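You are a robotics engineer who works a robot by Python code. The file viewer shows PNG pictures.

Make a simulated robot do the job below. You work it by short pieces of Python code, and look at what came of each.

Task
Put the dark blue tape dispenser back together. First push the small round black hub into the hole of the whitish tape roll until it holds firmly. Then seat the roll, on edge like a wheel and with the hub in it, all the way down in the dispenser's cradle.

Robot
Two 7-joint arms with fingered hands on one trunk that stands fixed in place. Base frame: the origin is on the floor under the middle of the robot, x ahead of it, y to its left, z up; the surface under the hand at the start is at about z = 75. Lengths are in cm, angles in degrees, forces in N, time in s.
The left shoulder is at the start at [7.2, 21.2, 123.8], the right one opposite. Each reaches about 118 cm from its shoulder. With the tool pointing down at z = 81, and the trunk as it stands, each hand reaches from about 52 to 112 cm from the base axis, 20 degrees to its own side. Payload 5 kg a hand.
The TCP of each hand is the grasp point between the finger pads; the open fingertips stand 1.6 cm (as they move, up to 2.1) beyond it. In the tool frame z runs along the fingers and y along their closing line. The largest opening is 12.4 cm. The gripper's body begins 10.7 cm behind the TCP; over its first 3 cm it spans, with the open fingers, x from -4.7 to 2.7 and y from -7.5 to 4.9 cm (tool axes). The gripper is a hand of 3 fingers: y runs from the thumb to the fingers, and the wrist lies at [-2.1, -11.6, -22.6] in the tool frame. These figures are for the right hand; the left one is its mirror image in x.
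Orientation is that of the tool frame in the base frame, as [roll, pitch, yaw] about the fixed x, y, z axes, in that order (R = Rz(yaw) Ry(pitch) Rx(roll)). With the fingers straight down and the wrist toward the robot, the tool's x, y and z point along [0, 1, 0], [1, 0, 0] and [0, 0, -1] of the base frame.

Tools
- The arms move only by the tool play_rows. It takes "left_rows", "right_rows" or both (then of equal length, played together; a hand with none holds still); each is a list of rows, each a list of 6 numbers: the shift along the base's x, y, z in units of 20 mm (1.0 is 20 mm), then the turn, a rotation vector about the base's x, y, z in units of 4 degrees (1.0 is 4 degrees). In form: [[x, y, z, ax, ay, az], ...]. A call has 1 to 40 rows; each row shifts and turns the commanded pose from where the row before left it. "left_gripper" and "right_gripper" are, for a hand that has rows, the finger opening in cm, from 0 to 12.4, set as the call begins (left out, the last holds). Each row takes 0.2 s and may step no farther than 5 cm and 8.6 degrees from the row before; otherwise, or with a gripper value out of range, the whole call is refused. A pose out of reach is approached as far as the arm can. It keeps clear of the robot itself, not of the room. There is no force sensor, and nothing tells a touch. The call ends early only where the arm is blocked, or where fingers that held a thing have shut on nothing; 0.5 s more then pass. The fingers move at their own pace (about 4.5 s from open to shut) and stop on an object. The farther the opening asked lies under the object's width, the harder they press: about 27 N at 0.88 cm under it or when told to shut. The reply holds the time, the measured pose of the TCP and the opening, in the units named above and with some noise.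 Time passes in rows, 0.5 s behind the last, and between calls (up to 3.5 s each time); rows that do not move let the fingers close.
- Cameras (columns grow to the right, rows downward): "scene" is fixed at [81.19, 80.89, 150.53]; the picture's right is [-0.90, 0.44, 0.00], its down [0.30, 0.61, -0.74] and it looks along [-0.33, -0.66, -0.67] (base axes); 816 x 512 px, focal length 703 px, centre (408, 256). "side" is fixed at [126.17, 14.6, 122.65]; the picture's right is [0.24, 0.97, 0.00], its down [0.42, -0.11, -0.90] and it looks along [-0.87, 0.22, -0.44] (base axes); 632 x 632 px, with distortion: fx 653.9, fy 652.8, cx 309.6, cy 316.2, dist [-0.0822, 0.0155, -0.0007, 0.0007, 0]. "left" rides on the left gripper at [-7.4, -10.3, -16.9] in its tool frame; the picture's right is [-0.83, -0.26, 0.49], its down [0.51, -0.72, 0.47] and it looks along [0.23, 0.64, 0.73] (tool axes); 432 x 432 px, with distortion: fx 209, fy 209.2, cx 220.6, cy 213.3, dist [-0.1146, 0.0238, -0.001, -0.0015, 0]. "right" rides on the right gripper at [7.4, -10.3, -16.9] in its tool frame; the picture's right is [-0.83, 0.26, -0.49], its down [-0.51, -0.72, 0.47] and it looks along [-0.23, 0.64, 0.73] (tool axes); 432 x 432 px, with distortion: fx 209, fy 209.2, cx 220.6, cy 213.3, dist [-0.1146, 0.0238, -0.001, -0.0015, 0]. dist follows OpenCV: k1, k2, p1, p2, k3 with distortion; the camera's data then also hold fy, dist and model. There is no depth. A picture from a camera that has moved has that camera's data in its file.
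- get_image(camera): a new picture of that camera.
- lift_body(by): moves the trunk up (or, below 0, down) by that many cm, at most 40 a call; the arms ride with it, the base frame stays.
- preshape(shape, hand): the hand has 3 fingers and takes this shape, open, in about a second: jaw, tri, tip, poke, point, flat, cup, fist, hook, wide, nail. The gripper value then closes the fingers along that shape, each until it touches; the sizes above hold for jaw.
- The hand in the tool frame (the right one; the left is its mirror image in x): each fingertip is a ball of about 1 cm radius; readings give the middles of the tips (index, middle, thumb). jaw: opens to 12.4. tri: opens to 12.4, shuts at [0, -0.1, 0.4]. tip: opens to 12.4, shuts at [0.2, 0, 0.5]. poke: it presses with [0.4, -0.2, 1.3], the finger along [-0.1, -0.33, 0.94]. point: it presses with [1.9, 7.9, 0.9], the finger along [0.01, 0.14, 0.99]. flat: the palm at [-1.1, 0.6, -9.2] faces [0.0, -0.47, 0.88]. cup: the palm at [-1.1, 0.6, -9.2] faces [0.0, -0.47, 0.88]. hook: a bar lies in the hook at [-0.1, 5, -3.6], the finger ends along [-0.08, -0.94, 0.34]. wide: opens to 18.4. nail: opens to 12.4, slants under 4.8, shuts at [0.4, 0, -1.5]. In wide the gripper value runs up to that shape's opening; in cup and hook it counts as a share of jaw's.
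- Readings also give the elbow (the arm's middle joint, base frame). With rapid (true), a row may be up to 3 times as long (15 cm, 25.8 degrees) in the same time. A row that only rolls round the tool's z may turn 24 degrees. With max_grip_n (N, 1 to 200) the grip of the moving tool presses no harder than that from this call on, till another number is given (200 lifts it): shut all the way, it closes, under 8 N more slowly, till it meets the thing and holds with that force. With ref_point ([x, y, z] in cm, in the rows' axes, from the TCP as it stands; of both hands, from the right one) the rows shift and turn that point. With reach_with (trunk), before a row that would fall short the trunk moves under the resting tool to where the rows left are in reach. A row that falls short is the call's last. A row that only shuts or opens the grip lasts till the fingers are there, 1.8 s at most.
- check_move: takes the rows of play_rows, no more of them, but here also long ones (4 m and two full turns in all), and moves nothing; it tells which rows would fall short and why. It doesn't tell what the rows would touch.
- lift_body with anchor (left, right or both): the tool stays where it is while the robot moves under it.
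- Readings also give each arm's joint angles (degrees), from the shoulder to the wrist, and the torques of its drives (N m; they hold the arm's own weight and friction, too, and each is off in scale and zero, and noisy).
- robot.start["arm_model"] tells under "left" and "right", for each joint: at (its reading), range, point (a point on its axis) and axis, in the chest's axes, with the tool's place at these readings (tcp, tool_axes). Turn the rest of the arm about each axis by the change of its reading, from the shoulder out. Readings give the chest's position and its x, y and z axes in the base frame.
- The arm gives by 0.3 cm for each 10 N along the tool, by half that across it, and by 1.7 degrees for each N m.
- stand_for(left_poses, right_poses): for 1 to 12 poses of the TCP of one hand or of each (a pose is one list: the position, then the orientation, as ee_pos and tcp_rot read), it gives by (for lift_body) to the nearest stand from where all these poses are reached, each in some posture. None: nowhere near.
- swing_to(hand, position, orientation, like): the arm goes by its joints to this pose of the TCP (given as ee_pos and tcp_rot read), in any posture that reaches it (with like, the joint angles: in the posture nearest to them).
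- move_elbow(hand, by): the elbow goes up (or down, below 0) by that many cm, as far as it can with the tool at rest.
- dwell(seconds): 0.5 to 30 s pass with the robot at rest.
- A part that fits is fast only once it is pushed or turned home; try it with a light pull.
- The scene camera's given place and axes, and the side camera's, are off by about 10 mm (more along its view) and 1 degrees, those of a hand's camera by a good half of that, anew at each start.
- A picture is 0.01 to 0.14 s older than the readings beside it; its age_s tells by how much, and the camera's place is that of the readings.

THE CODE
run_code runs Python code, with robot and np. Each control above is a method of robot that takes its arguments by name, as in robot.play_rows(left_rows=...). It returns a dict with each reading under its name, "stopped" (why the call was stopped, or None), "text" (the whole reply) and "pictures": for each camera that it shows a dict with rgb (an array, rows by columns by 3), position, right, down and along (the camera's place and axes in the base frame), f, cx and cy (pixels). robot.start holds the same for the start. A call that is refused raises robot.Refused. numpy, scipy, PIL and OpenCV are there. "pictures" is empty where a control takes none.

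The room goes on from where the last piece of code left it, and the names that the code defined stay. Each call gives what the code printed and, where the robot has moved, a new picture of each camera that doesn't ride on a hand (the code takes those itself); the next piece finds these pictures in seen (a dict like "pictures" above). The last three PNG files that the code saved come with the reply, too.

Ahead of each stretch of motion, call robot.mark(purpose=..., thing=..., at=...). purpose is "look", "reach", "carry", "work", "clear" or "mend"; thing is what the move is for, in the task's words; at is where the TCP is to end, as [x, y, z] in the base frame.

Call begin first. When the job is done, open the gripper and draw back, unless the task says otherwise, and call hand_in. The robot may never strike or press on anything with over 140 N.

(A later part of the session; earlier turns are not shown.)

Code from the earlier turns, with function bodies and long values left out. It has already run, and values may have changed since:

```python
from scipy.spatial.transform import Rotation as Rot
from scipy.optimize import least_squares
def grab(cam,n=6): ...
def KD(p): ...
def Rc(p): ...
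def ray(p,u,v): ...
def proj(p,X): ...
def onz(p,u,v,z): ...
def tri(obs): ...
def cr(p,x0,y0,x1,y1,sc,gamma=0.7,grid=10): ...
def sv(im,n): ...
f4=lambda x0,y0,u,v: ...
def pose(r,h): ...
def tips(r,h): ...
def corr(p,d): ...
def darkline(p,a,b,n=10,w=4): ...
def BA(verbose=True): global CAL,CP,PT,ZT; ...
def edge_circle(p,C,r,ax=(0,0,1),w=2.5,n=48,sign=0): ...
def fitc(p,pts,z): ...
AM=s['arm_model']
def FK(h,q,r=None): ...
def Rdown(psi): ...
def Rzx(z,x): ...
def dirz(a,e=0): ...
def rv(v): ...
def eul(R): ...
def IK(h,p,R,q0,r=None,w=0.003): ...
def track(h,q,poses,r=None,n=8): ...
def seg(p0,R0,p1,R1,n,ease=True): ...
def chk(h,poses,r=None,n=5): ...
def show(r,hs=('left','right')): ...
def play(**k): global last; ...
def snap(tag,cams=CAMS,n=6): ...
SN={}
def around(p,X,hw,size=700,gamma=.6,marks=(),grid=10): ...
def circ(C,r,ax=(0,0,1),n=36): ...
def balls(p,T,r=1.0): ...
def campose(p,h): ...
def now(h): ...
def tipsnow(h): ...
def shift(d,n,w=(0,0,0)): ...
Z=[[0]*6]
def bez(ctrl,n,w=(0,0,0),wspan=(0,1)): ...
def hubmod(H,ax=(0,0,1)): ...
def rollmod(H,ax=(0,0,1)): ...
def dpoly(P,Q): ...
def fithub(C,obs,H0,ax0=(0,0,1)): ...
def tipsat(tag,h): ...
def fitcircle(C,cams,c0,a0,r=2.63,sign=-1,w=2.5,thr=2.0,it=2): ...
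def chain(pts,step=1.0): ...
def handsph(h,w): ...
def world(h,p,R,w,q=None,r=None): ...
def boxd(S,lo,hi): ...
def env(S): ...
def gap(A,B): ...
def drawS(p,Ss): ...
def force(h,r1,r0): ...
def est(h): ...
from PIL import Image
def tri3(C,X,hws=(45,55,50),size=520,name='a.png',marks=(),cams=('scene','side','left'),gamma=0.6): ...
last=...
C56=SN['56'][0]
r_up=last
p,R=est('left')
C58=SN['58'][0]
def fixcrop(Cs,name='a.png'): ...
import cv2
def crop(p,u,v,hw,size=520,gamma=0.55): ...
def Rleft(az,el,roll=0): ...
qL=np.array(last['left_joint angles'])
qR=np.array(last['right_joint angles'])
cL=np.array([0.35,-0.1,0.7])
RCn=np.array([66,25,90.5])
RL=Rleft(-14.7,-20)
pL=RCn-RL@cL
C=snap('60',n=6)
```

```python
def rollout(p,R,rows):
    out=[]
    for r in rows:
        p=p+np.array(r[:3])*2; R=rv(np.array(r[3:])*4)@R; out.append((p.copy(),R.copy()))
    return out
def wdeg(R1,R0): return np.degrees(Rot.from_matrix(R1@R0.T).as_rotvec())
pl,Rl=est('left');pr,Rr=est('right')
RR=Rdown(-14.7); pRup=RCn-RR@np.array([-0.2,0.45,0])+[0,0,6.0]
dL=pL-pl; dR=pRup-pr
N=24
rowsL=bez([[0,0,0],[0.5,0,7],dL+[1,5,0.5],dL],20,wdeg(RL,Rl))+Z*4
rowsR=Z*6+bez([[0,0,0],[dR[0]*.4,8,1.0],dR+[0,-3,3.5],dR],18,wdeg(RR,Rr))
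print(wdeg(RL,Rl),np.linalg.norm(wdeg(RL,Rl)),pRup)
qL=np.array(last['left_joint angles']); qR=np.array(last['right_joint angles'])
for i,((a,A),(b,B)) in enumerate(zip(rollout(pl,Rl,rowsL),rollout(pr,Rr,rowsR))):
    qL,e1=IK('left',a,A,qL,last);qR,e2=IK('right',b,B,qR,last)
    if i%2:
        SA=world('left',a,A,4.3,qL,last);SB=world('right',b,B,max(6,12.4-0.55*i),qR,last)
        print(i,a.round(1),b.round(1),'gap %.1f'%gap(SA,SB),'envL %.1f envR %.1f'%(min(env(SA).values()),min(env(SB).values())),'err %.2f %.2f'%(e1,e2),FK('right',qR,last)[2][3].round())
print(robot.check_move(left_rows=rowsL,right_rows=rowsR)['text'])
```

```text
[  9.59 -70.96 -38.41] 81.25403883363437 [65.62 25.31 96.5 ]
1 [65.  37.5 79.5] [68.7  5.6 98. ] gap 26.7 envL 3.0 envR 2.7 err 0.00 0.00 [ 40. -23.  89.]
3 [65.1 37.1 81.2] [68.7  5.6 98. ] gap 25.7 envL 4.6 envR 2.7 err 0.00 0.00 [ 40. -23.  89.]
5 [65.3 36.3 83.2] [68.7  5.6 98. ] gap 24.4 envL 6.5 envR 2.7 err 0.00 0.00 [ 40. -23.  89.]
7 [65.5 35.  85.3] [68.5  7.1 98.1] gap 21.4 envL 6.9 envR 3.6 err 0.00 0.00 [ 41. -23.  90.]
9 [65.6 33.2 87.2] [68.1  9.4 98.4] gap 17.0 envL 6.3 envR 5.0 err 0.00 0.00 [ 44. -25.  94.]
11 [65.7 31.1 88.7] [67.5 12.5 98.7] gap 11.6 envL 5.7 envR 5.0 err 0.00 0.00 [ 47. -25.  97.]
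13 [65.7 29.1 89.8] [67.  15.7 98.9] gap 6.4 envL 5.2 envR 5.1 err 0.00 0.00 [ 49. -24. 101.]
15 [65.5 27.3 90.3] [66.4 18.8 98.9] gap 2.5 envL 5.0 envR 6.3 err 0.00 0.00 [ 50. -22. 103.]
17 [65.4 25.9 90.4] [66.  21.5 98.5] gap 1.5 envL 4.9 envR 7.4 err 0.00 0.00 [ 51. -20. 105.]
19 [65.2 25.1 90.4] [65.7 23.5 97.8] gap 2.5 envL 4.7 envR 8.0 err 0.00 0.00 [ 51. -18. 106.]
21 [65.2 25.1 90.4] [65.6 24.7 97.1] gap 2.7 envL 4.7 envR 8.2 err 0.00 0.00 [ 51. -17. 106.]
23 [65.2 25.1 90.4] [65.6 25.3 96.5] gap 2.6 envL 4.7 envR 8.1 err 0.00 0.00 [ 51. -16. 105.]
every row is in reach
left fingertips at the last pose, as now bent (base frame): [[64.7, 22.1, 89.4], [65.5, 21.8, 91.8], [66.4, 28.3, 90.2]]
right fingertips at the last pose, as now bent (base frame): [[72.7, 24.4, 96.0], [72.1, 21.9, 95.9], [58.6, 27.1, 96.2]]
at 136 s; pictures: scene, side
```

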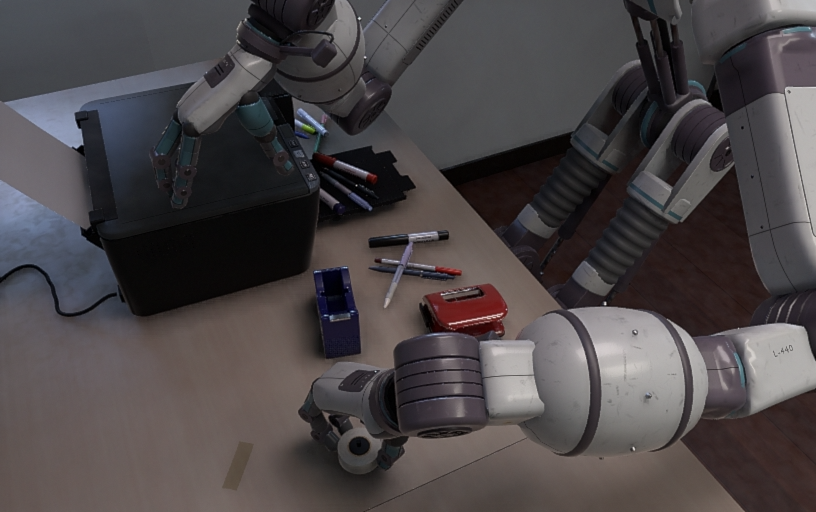

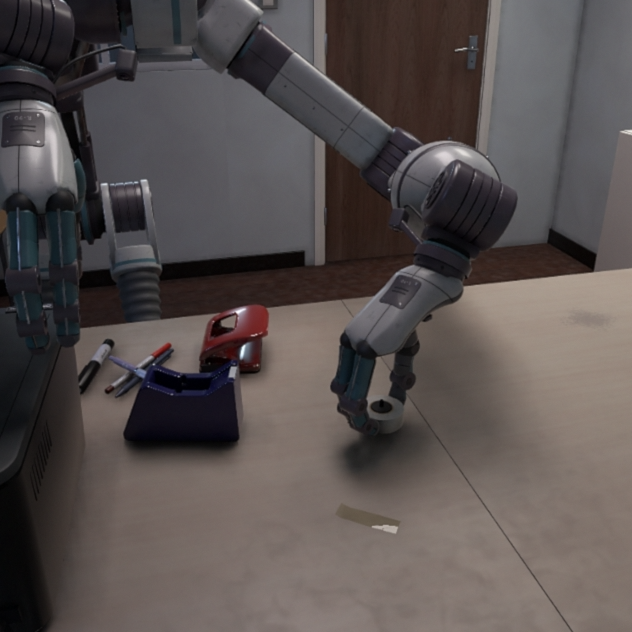

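```python
pRup=RCn-RR@np.array([-0.2,0.45,0])+[0,0,6.5];dR=pRup-pr
rowsL=bez([[0,0,0],[0.5,0,7],dL+[1,5,0.5],dL],20,wdeg(RL,Rl))+Z*5
rowsR=Z*9+bez([[0,0,0],[dR[0]*.4,8,1.0],dR+[0,-3,3.0],dR],16,wdeg(RR,Rr))
t=robot.check_move(left_rows=rowsL,right_rows=rowsR)['text'];print(t)
if t.startswith('every row'):
    robot.mark(purpose='carry',thing='tape roll with hub',at=[float(x) for x in pL])
    play(left_rows=rowsL,right_rows=rowsR,right_gripper=5.4)
    C=snap('61',n=6)
    ims=[around(C[k],RCn,hw,520) for k,hw in zip(['scene','side','left','right'],[60,60,50,50])]
    Image.fromarray(np.vstack([np.hstack(ims[:2]),np.hstack(ims[2:])]).astype(np.uint8)).save('a.png')
```

```text
every row is in reach
left fingertips at the last pose, as now bent (base frame): [[64.7, 22.1, 89.4], [65.5, 21.8, 91.8], [66.4, 28.3, 90.2]]
right fingertips at the last pose, as now bent (base frame): [[72.7, 24.4, 96.5], [72.1, 21.9, 96.4], [58.6, 27.1, 96.7]]
t 141.8 stopped None chest [5.36, 0.02, 124.77]
left [65.17, 25.11, 90.39] [179.4, -69.8, -13.7] w 4.31 [[-0.74, 2.95, 0.53], [1.63, 3.01, 0.5], [0.06, -3.53, 0.47]] 
   q [21.6, 42.5, 2.2, 121.3, 90.6, -47.3, -121.8] elb [7.32, 53.78, 88.19] 
   tq [22.42, 33.77, 14.19, 12.89, 0.19, 1.62, 0.29]
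right [65.49, 25.29, 96.93] [179.8, 0.3, 75.6] w 5.39 [[0.78, 3.58, 0.57], [-1.49, 3.68, 0.55], [-0.03, -3.83, 0.4]] 
   q [97.1, -1.3, -75.6, 96.8, 31.9, -113.4, 93.2] elb [52.42, -16.48, 108.04] 
   tq [41.74, -7.12, 17.85, 7.44, -1.06, 0.27, -0.14]
at 142 s; pictures: scene, side, a.png
```

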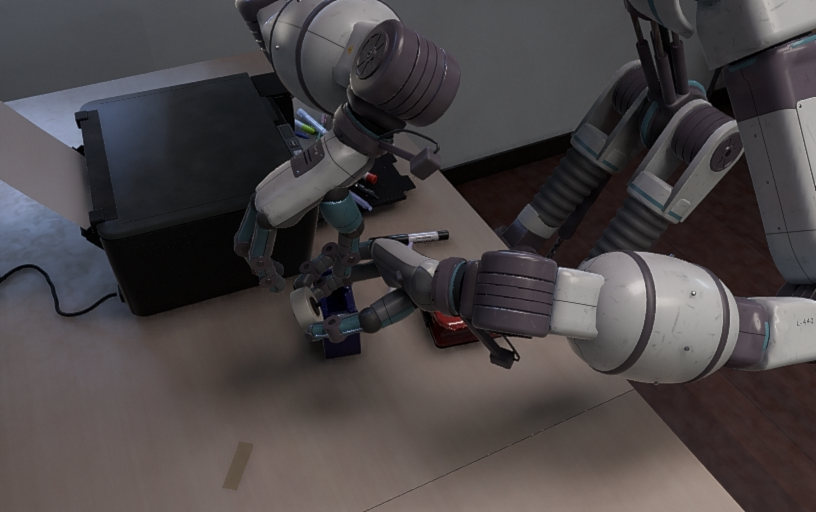

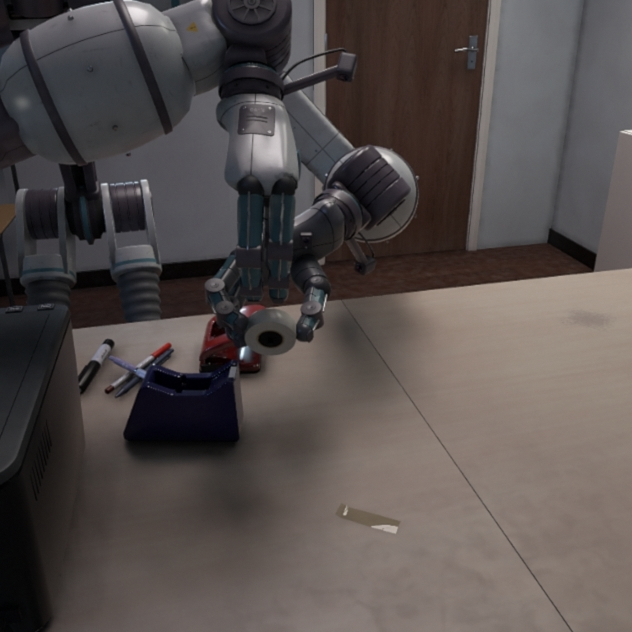

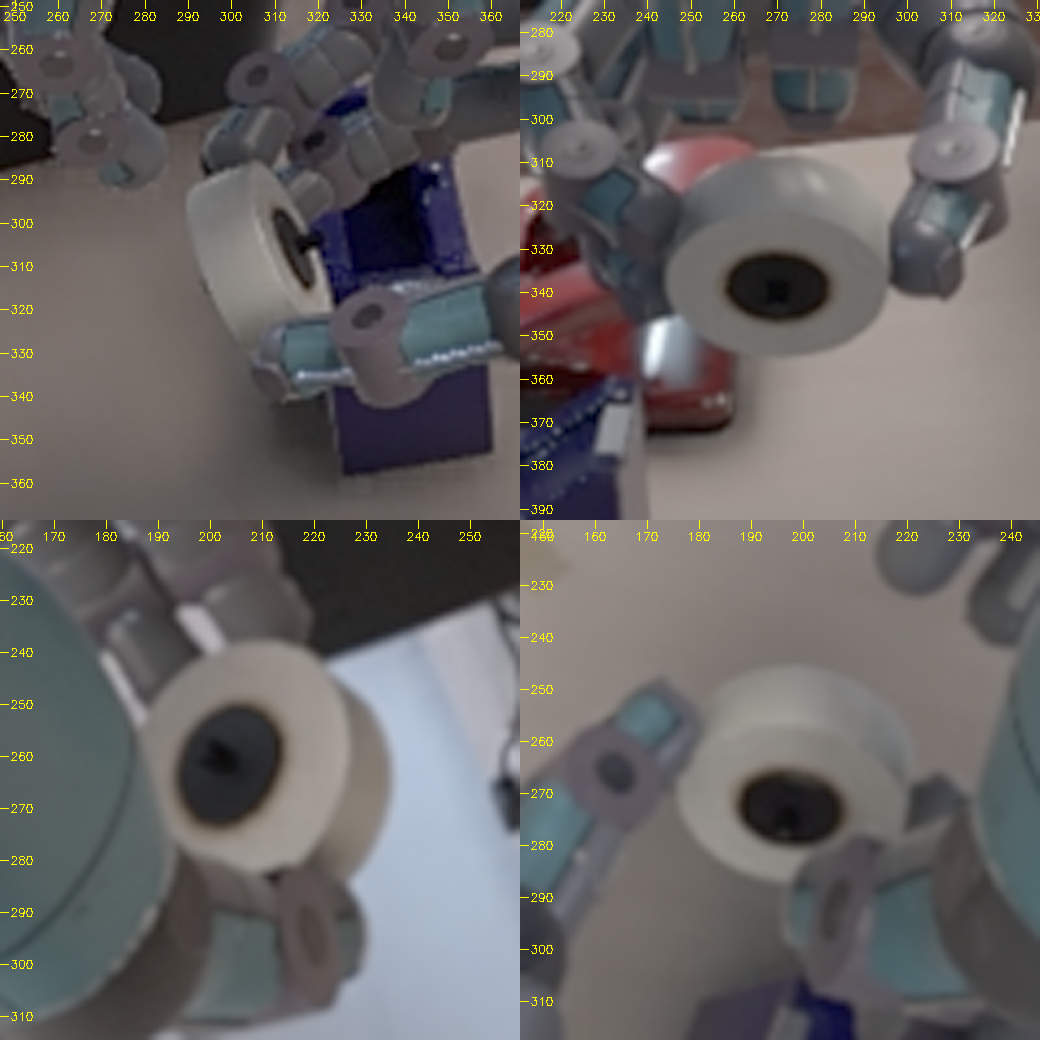

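```python
def asm(c,a):
    a=np.array(a,float);c=np.array(c,float)
    return np.vstack([circ(c+a*.95,2.63,a,48),circ(c-a*.95,2.63,a,48),circ(c+a*.95,1.22,a,24),circ(c-a*.95,1.22,a,24),circ(c+a*1.78,.22,a,6),circ(c-a*1.78,.22,a,6)])
def quad(C,X,hws=(45,45,40,40),marks=(),name='a.png',size=620,gamma=0.6):
    ims=[around(C[k],X,hw,size,gamma=gamma,marks=marks) for k,hw in zip(['scene','side','left','right'],hws)]
    Image.fromarray(np.vstack([np.hstack(ims[:2]),np.hstack(ims[2:])]).astype(np.uint8)).save(name)
pl,Rl=est('left');ax=Rl[:,2]
E=tri([(C['scene'],314.3,305.7),(C['left'],203.9,261.7),(C['right'],197.6,272.5)]);print('entry centre',E)
c0=E[0]+ax*.95
print('in left tool',Rl.T@(c0-pl))
quad(C,c0,marks=[(asm(c0,ax),(0,255,0)),(tipsnow('right'),(255,0,0)),(tipsnow('left'),(255,255,0))])
```

```text
entry centre (array([65.2 , 25.09, 90.98]), [0.17, 0.05, 0.18])
in left tool [ 0.57 -0.01  0.92]
at 142 s; pictures: a.png
```

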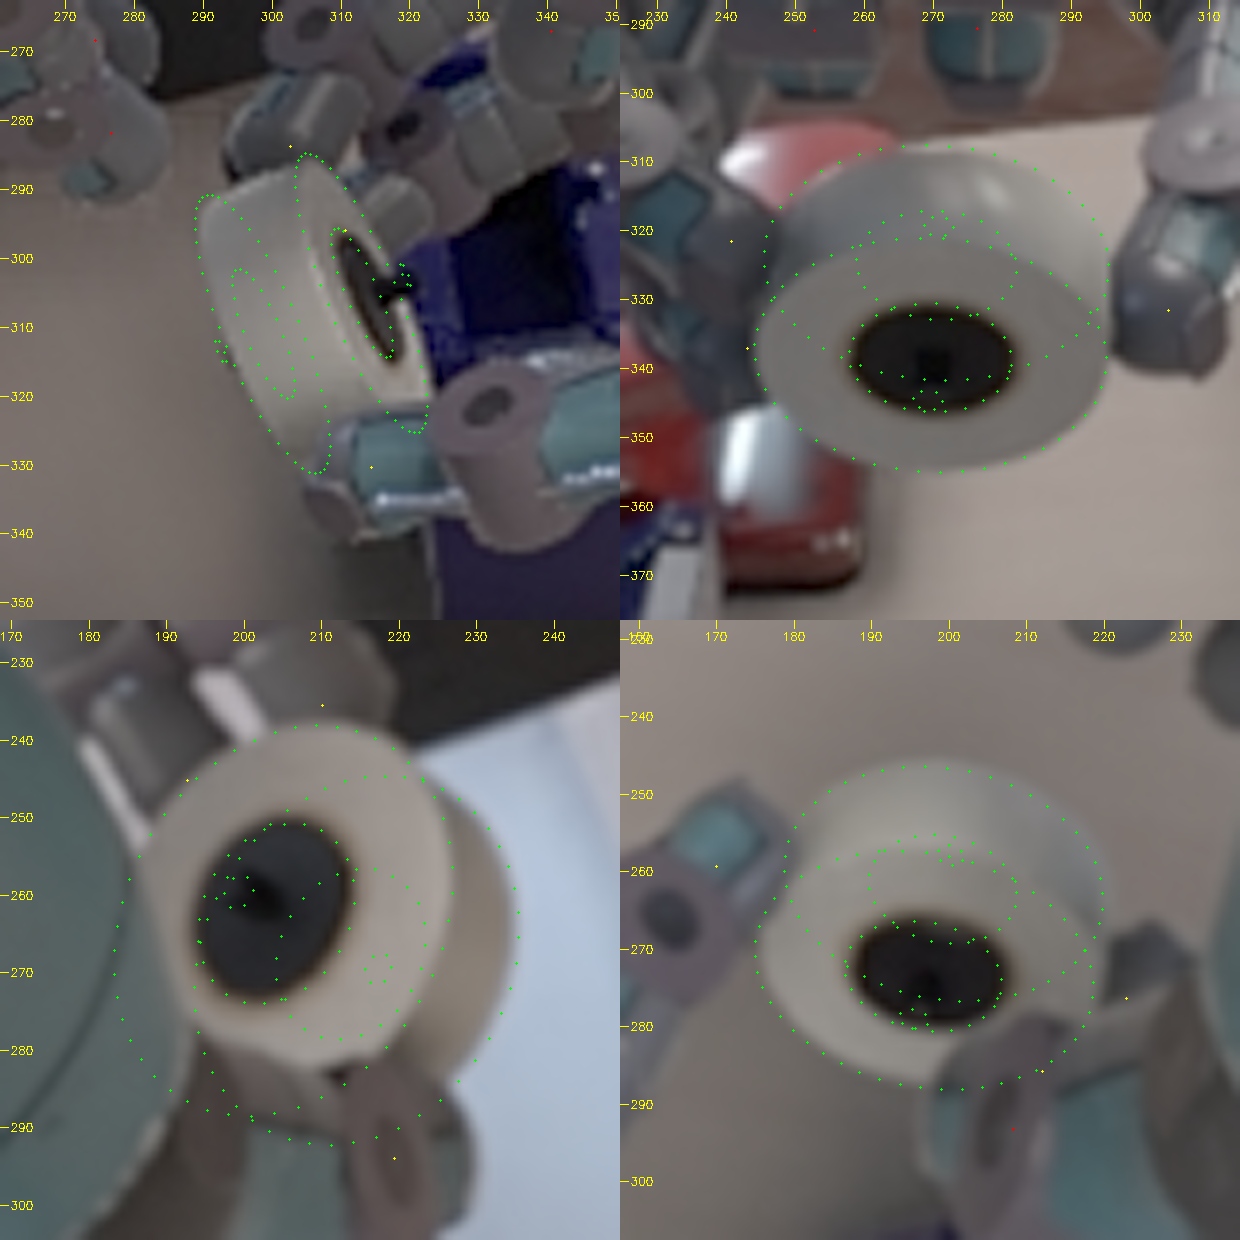

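```python
d=dirz(-14.7)
pr,Rr=est('right')
tg=c0-0.15*d+RR[:,0]*0.1; tg[2]=91.9
print(c0,pr,tg)
robot.mark(purpose='reach',thing='hub',at=[float(x) for x in tg])
play(right_rows=bez([[0,0,0],[tg[0]-pr[0],tg[1]-pr[1],-1.5],[tg[0]-pr[0],tg[1]-pr[1],-3],tg-pr],8,wdeg(RR,Rr)),right_gripper=4.2)
C=snap('62',n=6)
pl,Rl=est('left');cL=np.array([0.57,-0.01,0.92]);c0=pl+Rl@cL;ax=Rl[:,2]
T=tipsnow('right');print((T-c0)@Rl)
quad(C,c0,marks=[(asm(c0,ax),(0,255,0)),(T,(255,0,0))])
```

```text
[66.06 24.87 90.66] [65.46 25.27 97.04] [65.94 25.01 91.9 ]
t 143.9 stopped None chest [5.36, 0.02, 124.79]
right [66.02, 25.0, 91.7] [-179.8, -0.3, 75.2] w 4.14 [[0.73, 2.99, 0.5], [-1.52, 3.09, 0.49], [-0.03, -3.18, 0.38]] 
   q [101.8, 0.9, -86.0, 95.5, 38.7, -104.7, 101.8] elb [53.31, -18.43, 111.09] 
   tq [42.28, -5.48, 18.33, 6.71, -1.33, 0.2, -0.11]
[[ 1.64 -0.89  2.3 ]
 [ 1.66  1.36  2.37]
 [-0.37 -0.19 -3.55]]
at 144 s; pictures: scene, side, a.png
```

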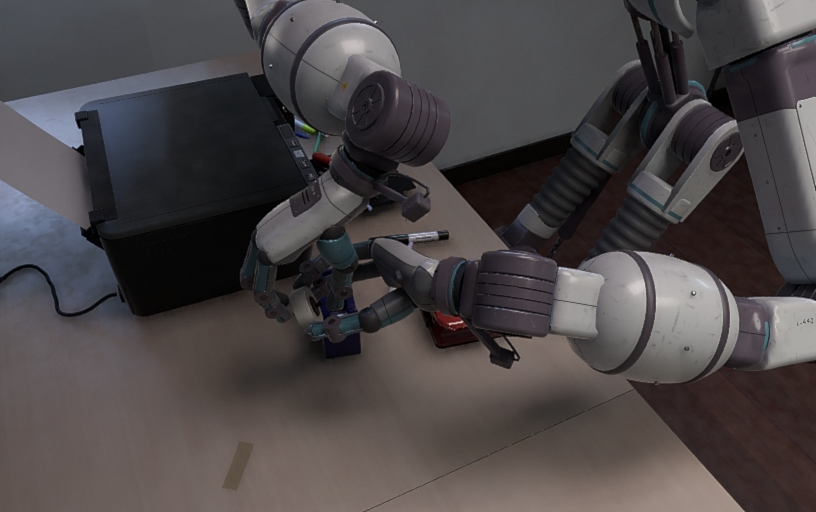

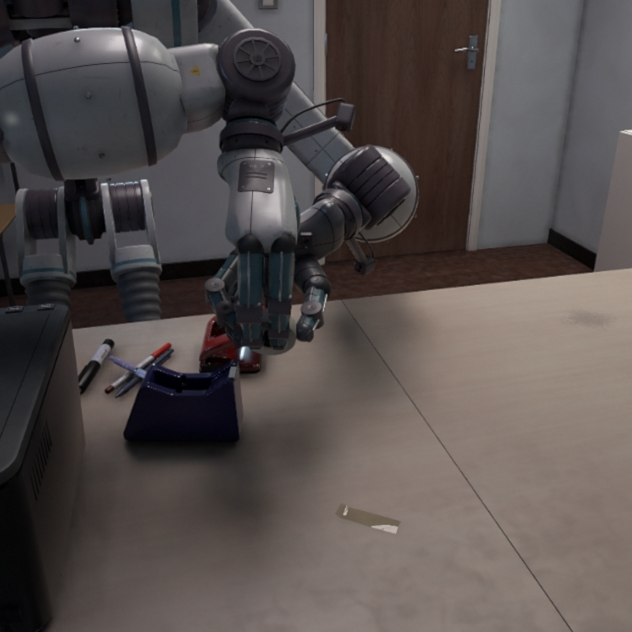

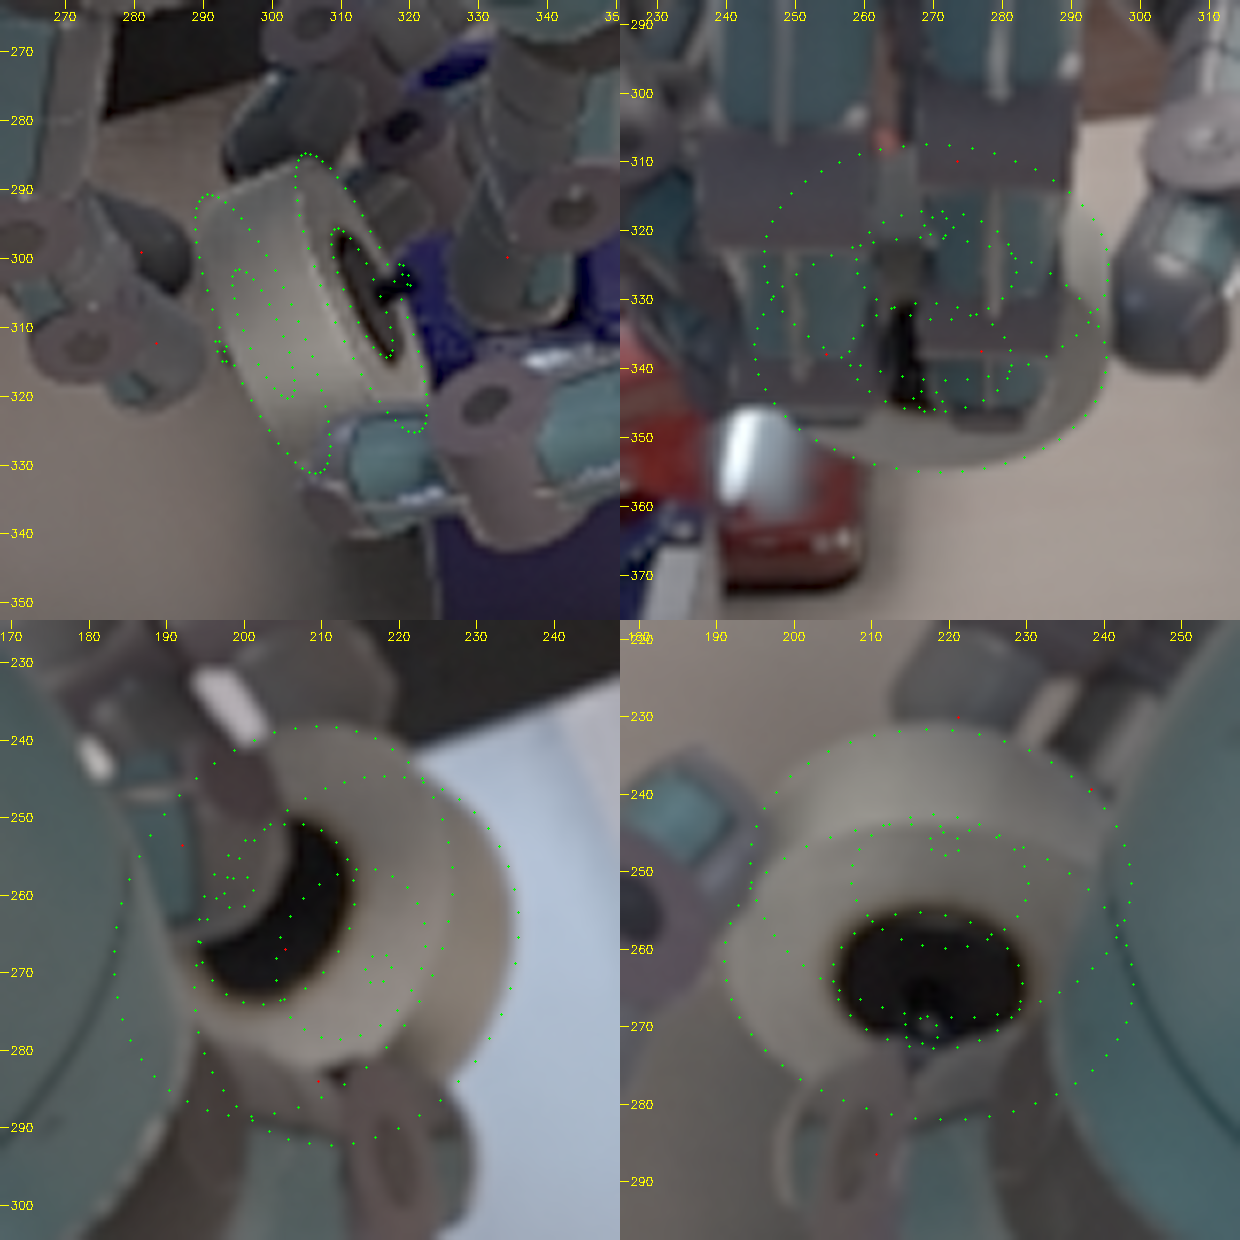

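```python
r_pre=last
pr,Rr=est('right')
dv=0.12*d-0.08*RR[:,0]
robot.mark(purpose='work',thing='hub into tape roll',at=[float(x) for x in pr+dv])
play(right_rows=shift(dv,1)+Z*5,right_gripper=2.0,max_grip_n=15)
def look(tag,n=6,hws=(45,45,40,40),mk=True):
    global C,c0,ax,pl,Rl,T
    C=snap(tag,n=n)
    pl,Rl=est('left');c0=pl+Rl@cL;ax=Rl[:,2]
    T=tipsnow('right');print('right tips in roll frame',((T-c0)@Rl).round(2).tolist(),'left w',last['left_gripper_width'],last['left_fingertips'])
    quad(C,c0,hws=hws,marks=[(asm(c0,ax),(0,255,0)),(T,(255,0,0))] if mk else ())
look('63')
```

```text
t 145.4 stopped None chest [5.36, 0.02, 124.79]
right [66.24, 24.95, 91.78] [-179.7, -0.3, 75.2] w 2.7 [[0.78, 2.08, 0.45], [-1.53, 2.12, 0.38], [0.06, -2.46, 0.35]] 
   q [101.8, 1.1, -85.9, 95.6, 38.7, -104.6, 101.7] elb [53.25, -18.19, 111.35] 
   tq [42.61, -5.59, 17.59, 5.34, -1.26, -0.12, -0.27]
right tips in roll frame [[1.4, -0.87, 1.6], [1.45, 1.44, 1.6], [-0.06, -0.2, -2.7]] left w 4.32 [[-0.74, 2.95, 0.53], [1.63, 3.01, 0.5], [0.02, -3.46, 0.4]]
at 145 s; pictures: scene, side, a.png
```

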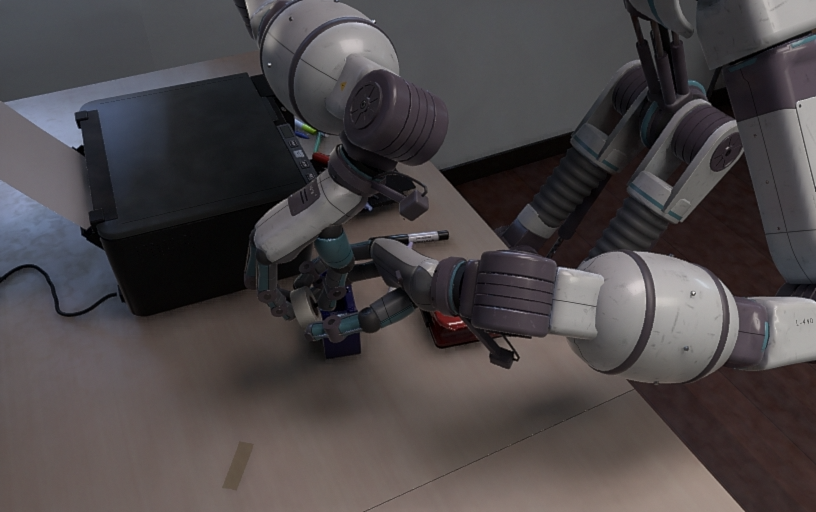

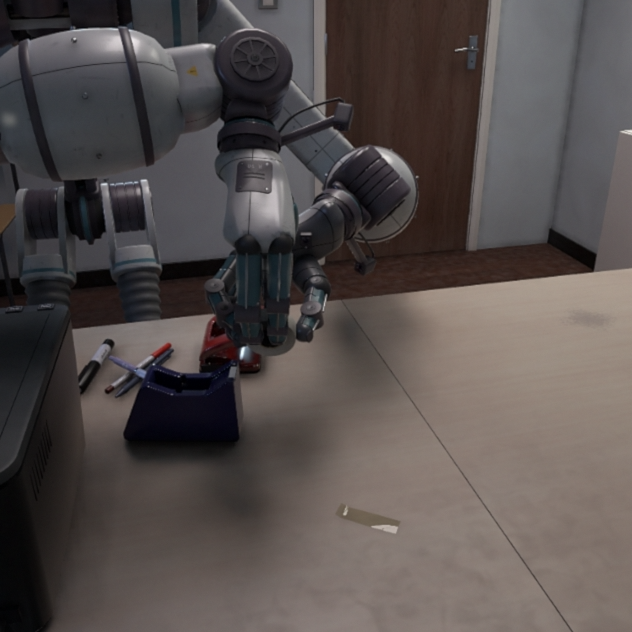

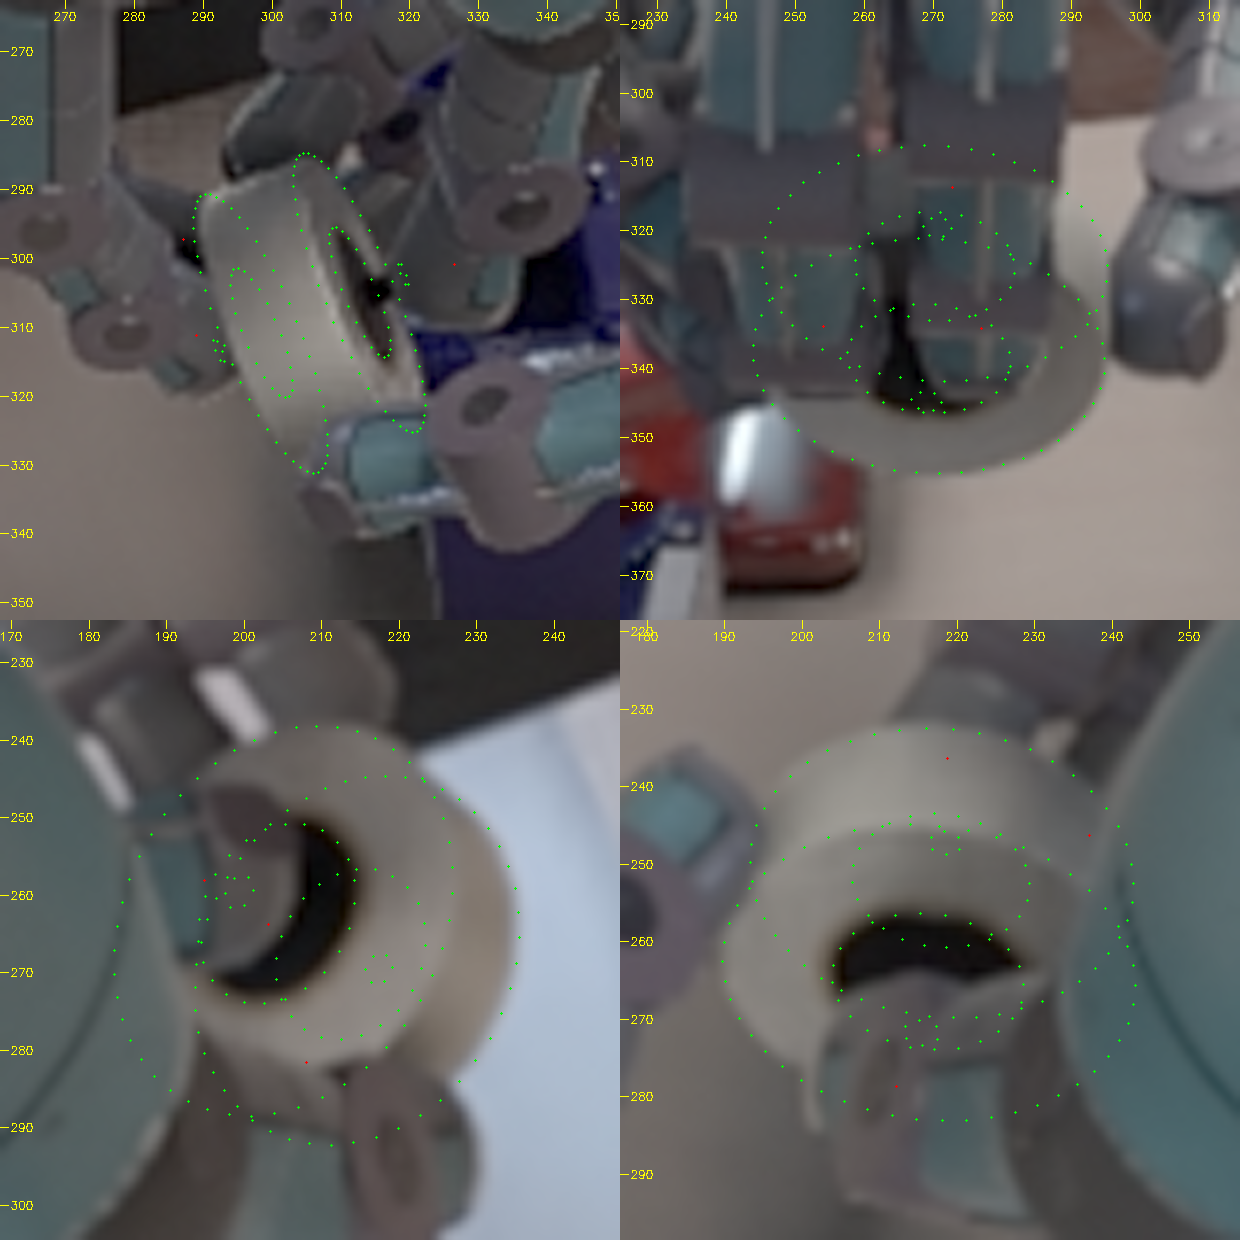

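```python
play(right_rows=Z*5,right_gripper=1.6,max_grip_n=200)
look('64')
```

```text
t 147.0 stopped None chest [5.36, 0.02, 124.79]
right [66.15, 24.93, 91.88] [-180.0, -0.4, 75.2] w 2.06 [[0.91, 1.79, 0.41], [-1.44, 1.9, 0.43], [0.2, -1.65, 0.14]] 
   q [101.8, 1.1, -85.8, 95.6, 38.7, -104.7, 101.7] elb [53.55, -18.35, 111.4] 
   tq [40.46, -4.97, 15.45, 5.59, -0.61, -0.25, -0.27]
right tips in roll frame [[1.57, -1.24, 1.2], [1.56, 1.11, 1.3], [0.63, -0.57, -2.12]] left w 4.33 [[-0.94, 3.12, 0.5], [1.44, 3.11, 0.52], [-0.08, -3.46, 0.47]]
at 147 s; pictures: scene, side, a.png
```

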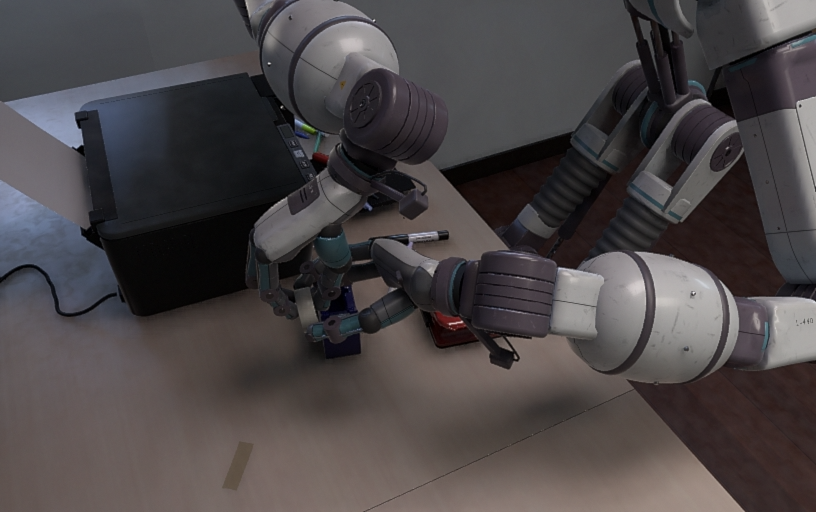

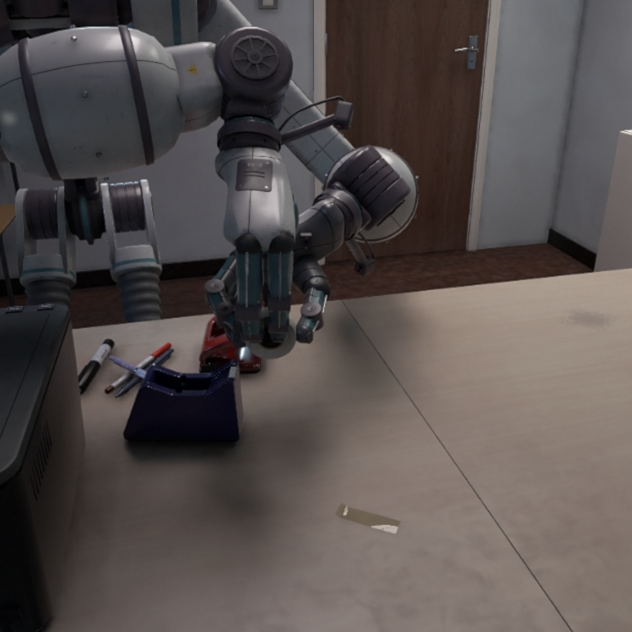

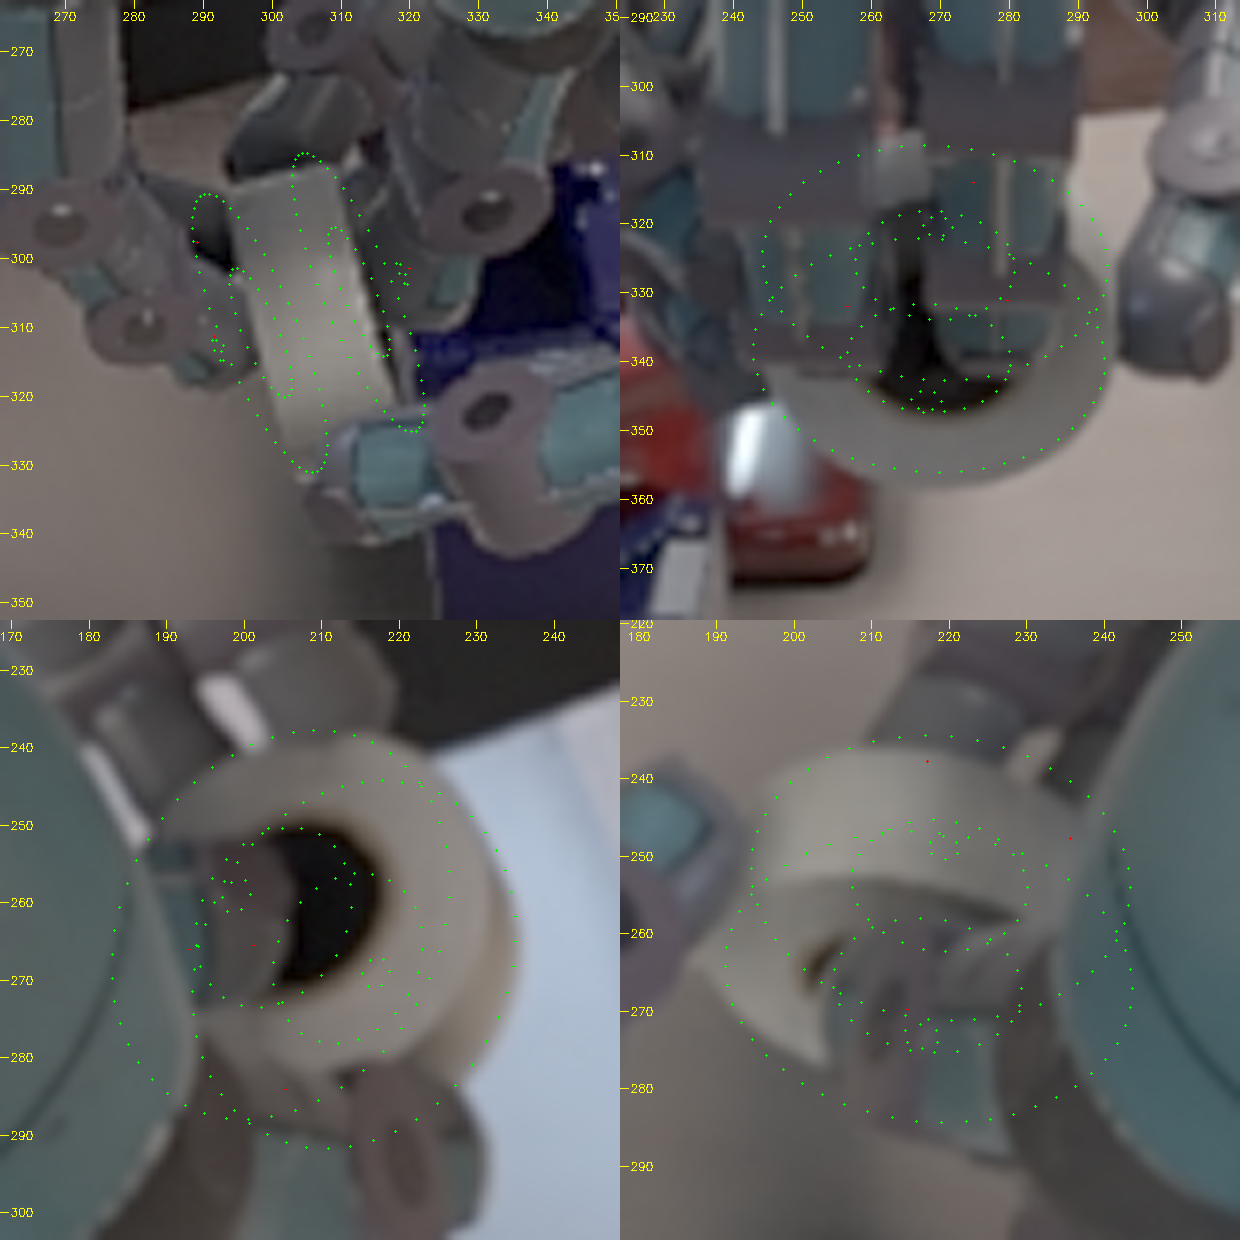

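```python
C=snap('65',n=12)
quad(C,c0,hws=(36,40,34,34),size=720,gamma=0.5)
```

```text
at 147 s; pictures: a.png
```

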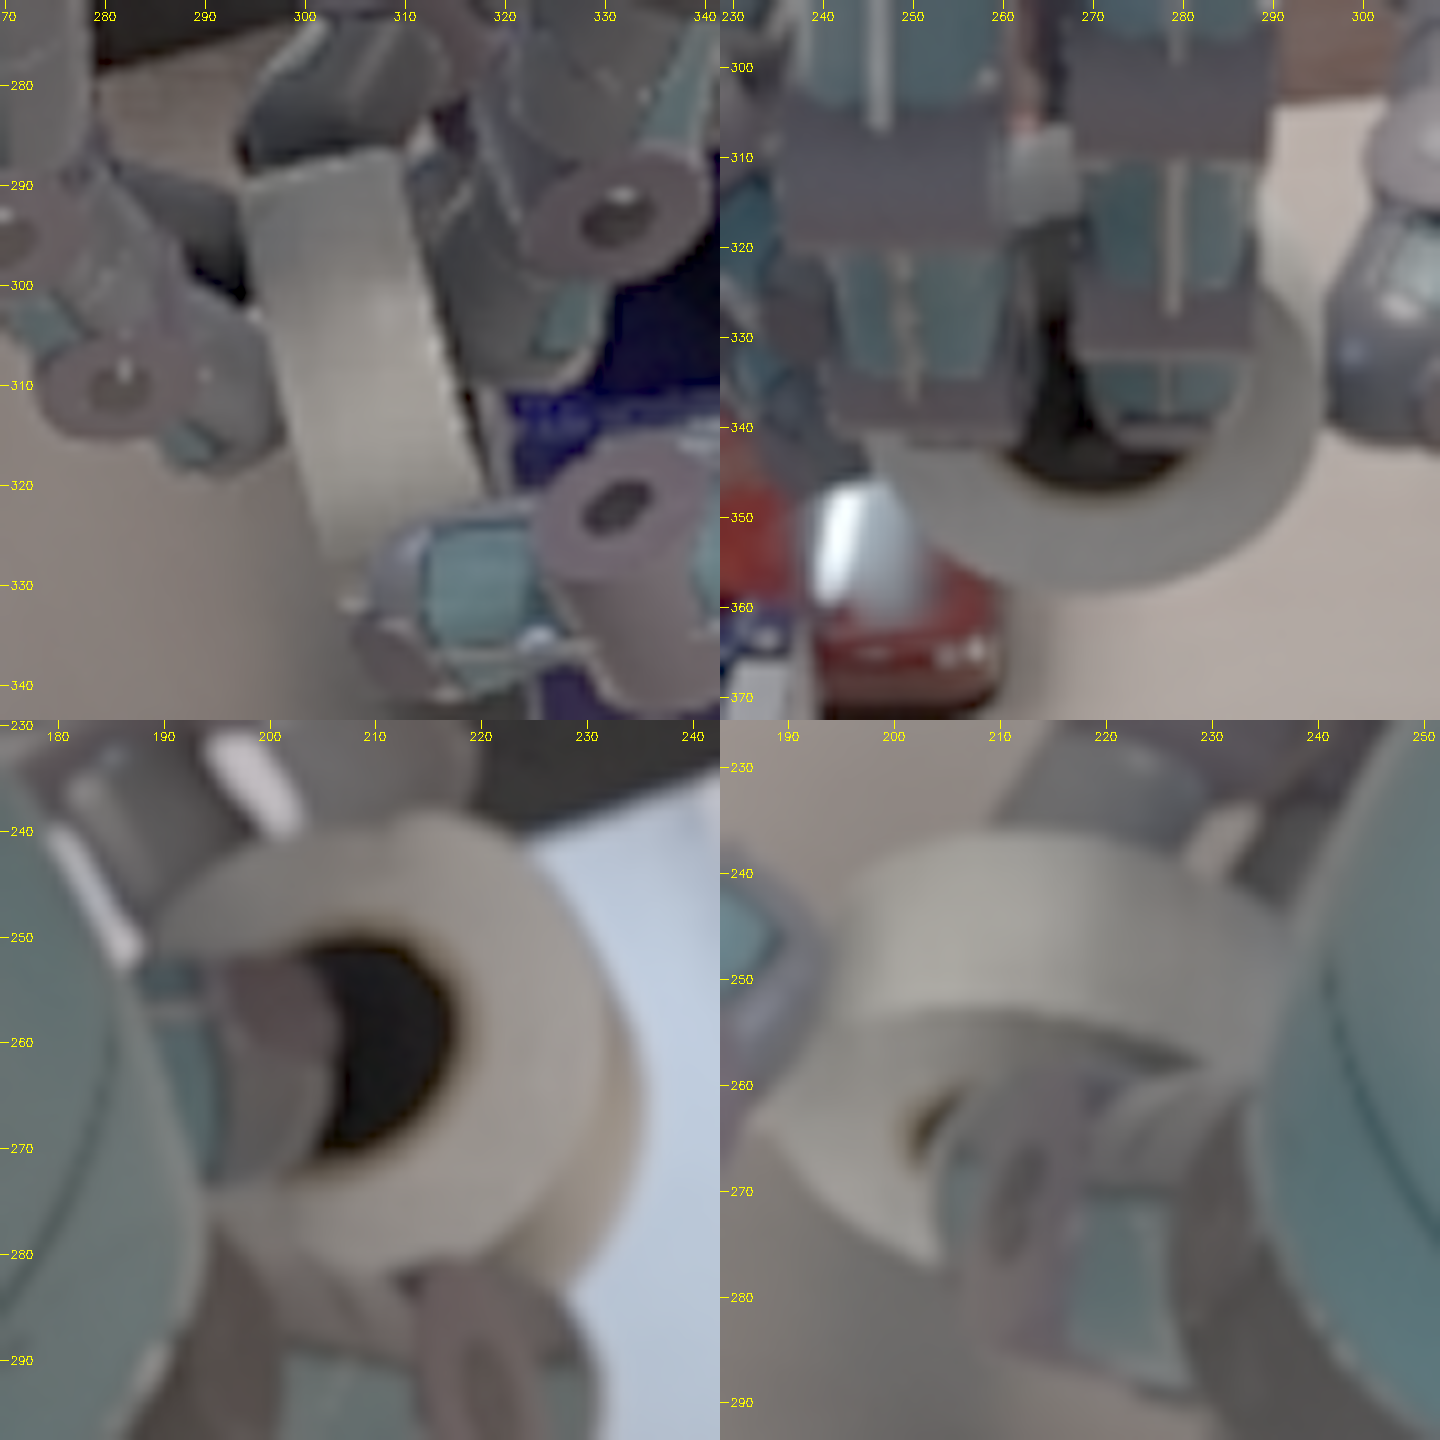

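```python
def fitroll(C,obs,c0,a0,sig_cam=0.5,verbose=True):
    # obs: list of (cam, axial offset, radius, [(u,v)...])
    cams=sorted(set(o[0] for o in obs))
    def res(x):
        a=rv(x[3:6])@a0; out=[x[3:6]/60,x[6:]/sig_cam]
        for cam,off,r,pts in obs:
            i=cams.index(cam)
            out.append(dpoly(proj(C[cam],circ(x[:3]+a*off,r,a,120))+x[6+2*i:8+2*i],np.array(pts,float))/.4)
        return np.concatenate(out)
    so=least_squares(res,np.r_[c0,np.zeros(3+2*len(cams))],loss='soft_l1')
    a=rv(so.x[3:6])@a0
    if verbose: print('roll',so.x[:3].round(2),'az %.1f el %.1f'%(np.degrees(np.arctan2(a[1],a[0])),np.degrees(np.arcsin(a[2]))),dict(zip(cams,so.x[6:].reshape(-1,2).round(1).tolist())),'rms',np.sqrt(np.mean(so.fun**2)).round(2))
    return so.x[:3],a
obs=[('scene',.95,2.63,[(293.5,292),(295,301),(298,313),(301,324)]),
     ('scene',-.95,2.63,[(309.5,287),(311.5,297),(314,308),(317.5,319)]),
     ('side',.95,2.63,[(255,355),(262,358),(270,358.7),(280,356.7),(290,349),(294.8,338)]),
     ('side',.95,1.25,[(260,343),(265,346.5),(271,347.5),(277,346),(281,343),(265,317.5+6)][:5]),
     ('left',-.95,2.63,[(190,247.5),(198,241.3),(216,238.2),(225,242),(231.8,258),(229.5,269),(223,277.5),(212,282.3)]),
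     ('left',.95,2.63,[(235.6,266),(233.5,277),(229,283)]),
     ('left',-.95,1.25,[(203,250.5),(209,249.5),(215,252),(218.2,259),(215.5,267),(209,271.5),(203,272.3)]),
     ('right',-.95,2.63,[(187,263.5),(195,255),(208,252.5),(220,254.5),(230,258.3),(192,270.5),(203,277)]),
     ('right',.95,2.63,[(197,240),(205,236.7),(213,235.7),(225,237.5),(235,243)])]
c1,a1=fitroll(C,obs,c0,dirz(-14.7,-5))
pl,Rl=est('left');pr,Rr=est('right')
def rollframe(a):
    up=np.array([0,0,1.]);x=up-a*(up@a);x/=np.linalg.norm(x);return np.c_[x,np.cross(a,x),a]
F=rollframe(a1)
print('right tips (up,lat,ax)',((tipsnow('right')-c1)@F).round(2).tolist())
print('left tips',((tipsnow('left')-c1)@F).round(2).tolist())
print('in left tool',Rl.T@(c1-pl),Rl.T@a1,'in right tool',Rr.T@(c1-pr),Rr.T@a1)
quad(C,c1,hws=(36,40,34,34),size=620,gamma=0.5,marks=[(asm(c1,a1),(0,255,0)),(tipsnow('right'),(255,0,0)),(tipsnow('left'),(255,255,0))])
```

```text
roll [66.01 24.94 90.5 ] az -12.0 el -6.1 {'left': [0.1, -0.8], 'right': [-0.5, -0.9], 'scene': [-0.1, -0.0], 'side': [-0.6, -0.0]} rms 1.18
right tips (up,lat,ax) [[1.3, -1.0, 1.7], [1.25, 1.35, 1.69], [1.2, -0.46, -1.78]]
left tips [[-1.28, 3.19, -0.8], [1.02, 3.21, -0.2], [-0.43, -3.38, -0.35]]
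in left tool [ 0.48 -0.19  0.83] [ 0.25 -0.04  0.97] in right tool [-0.11 -0.06  1.44] [0.05 0.99 0.1 ]
at 147 s; pictures: a.png
```

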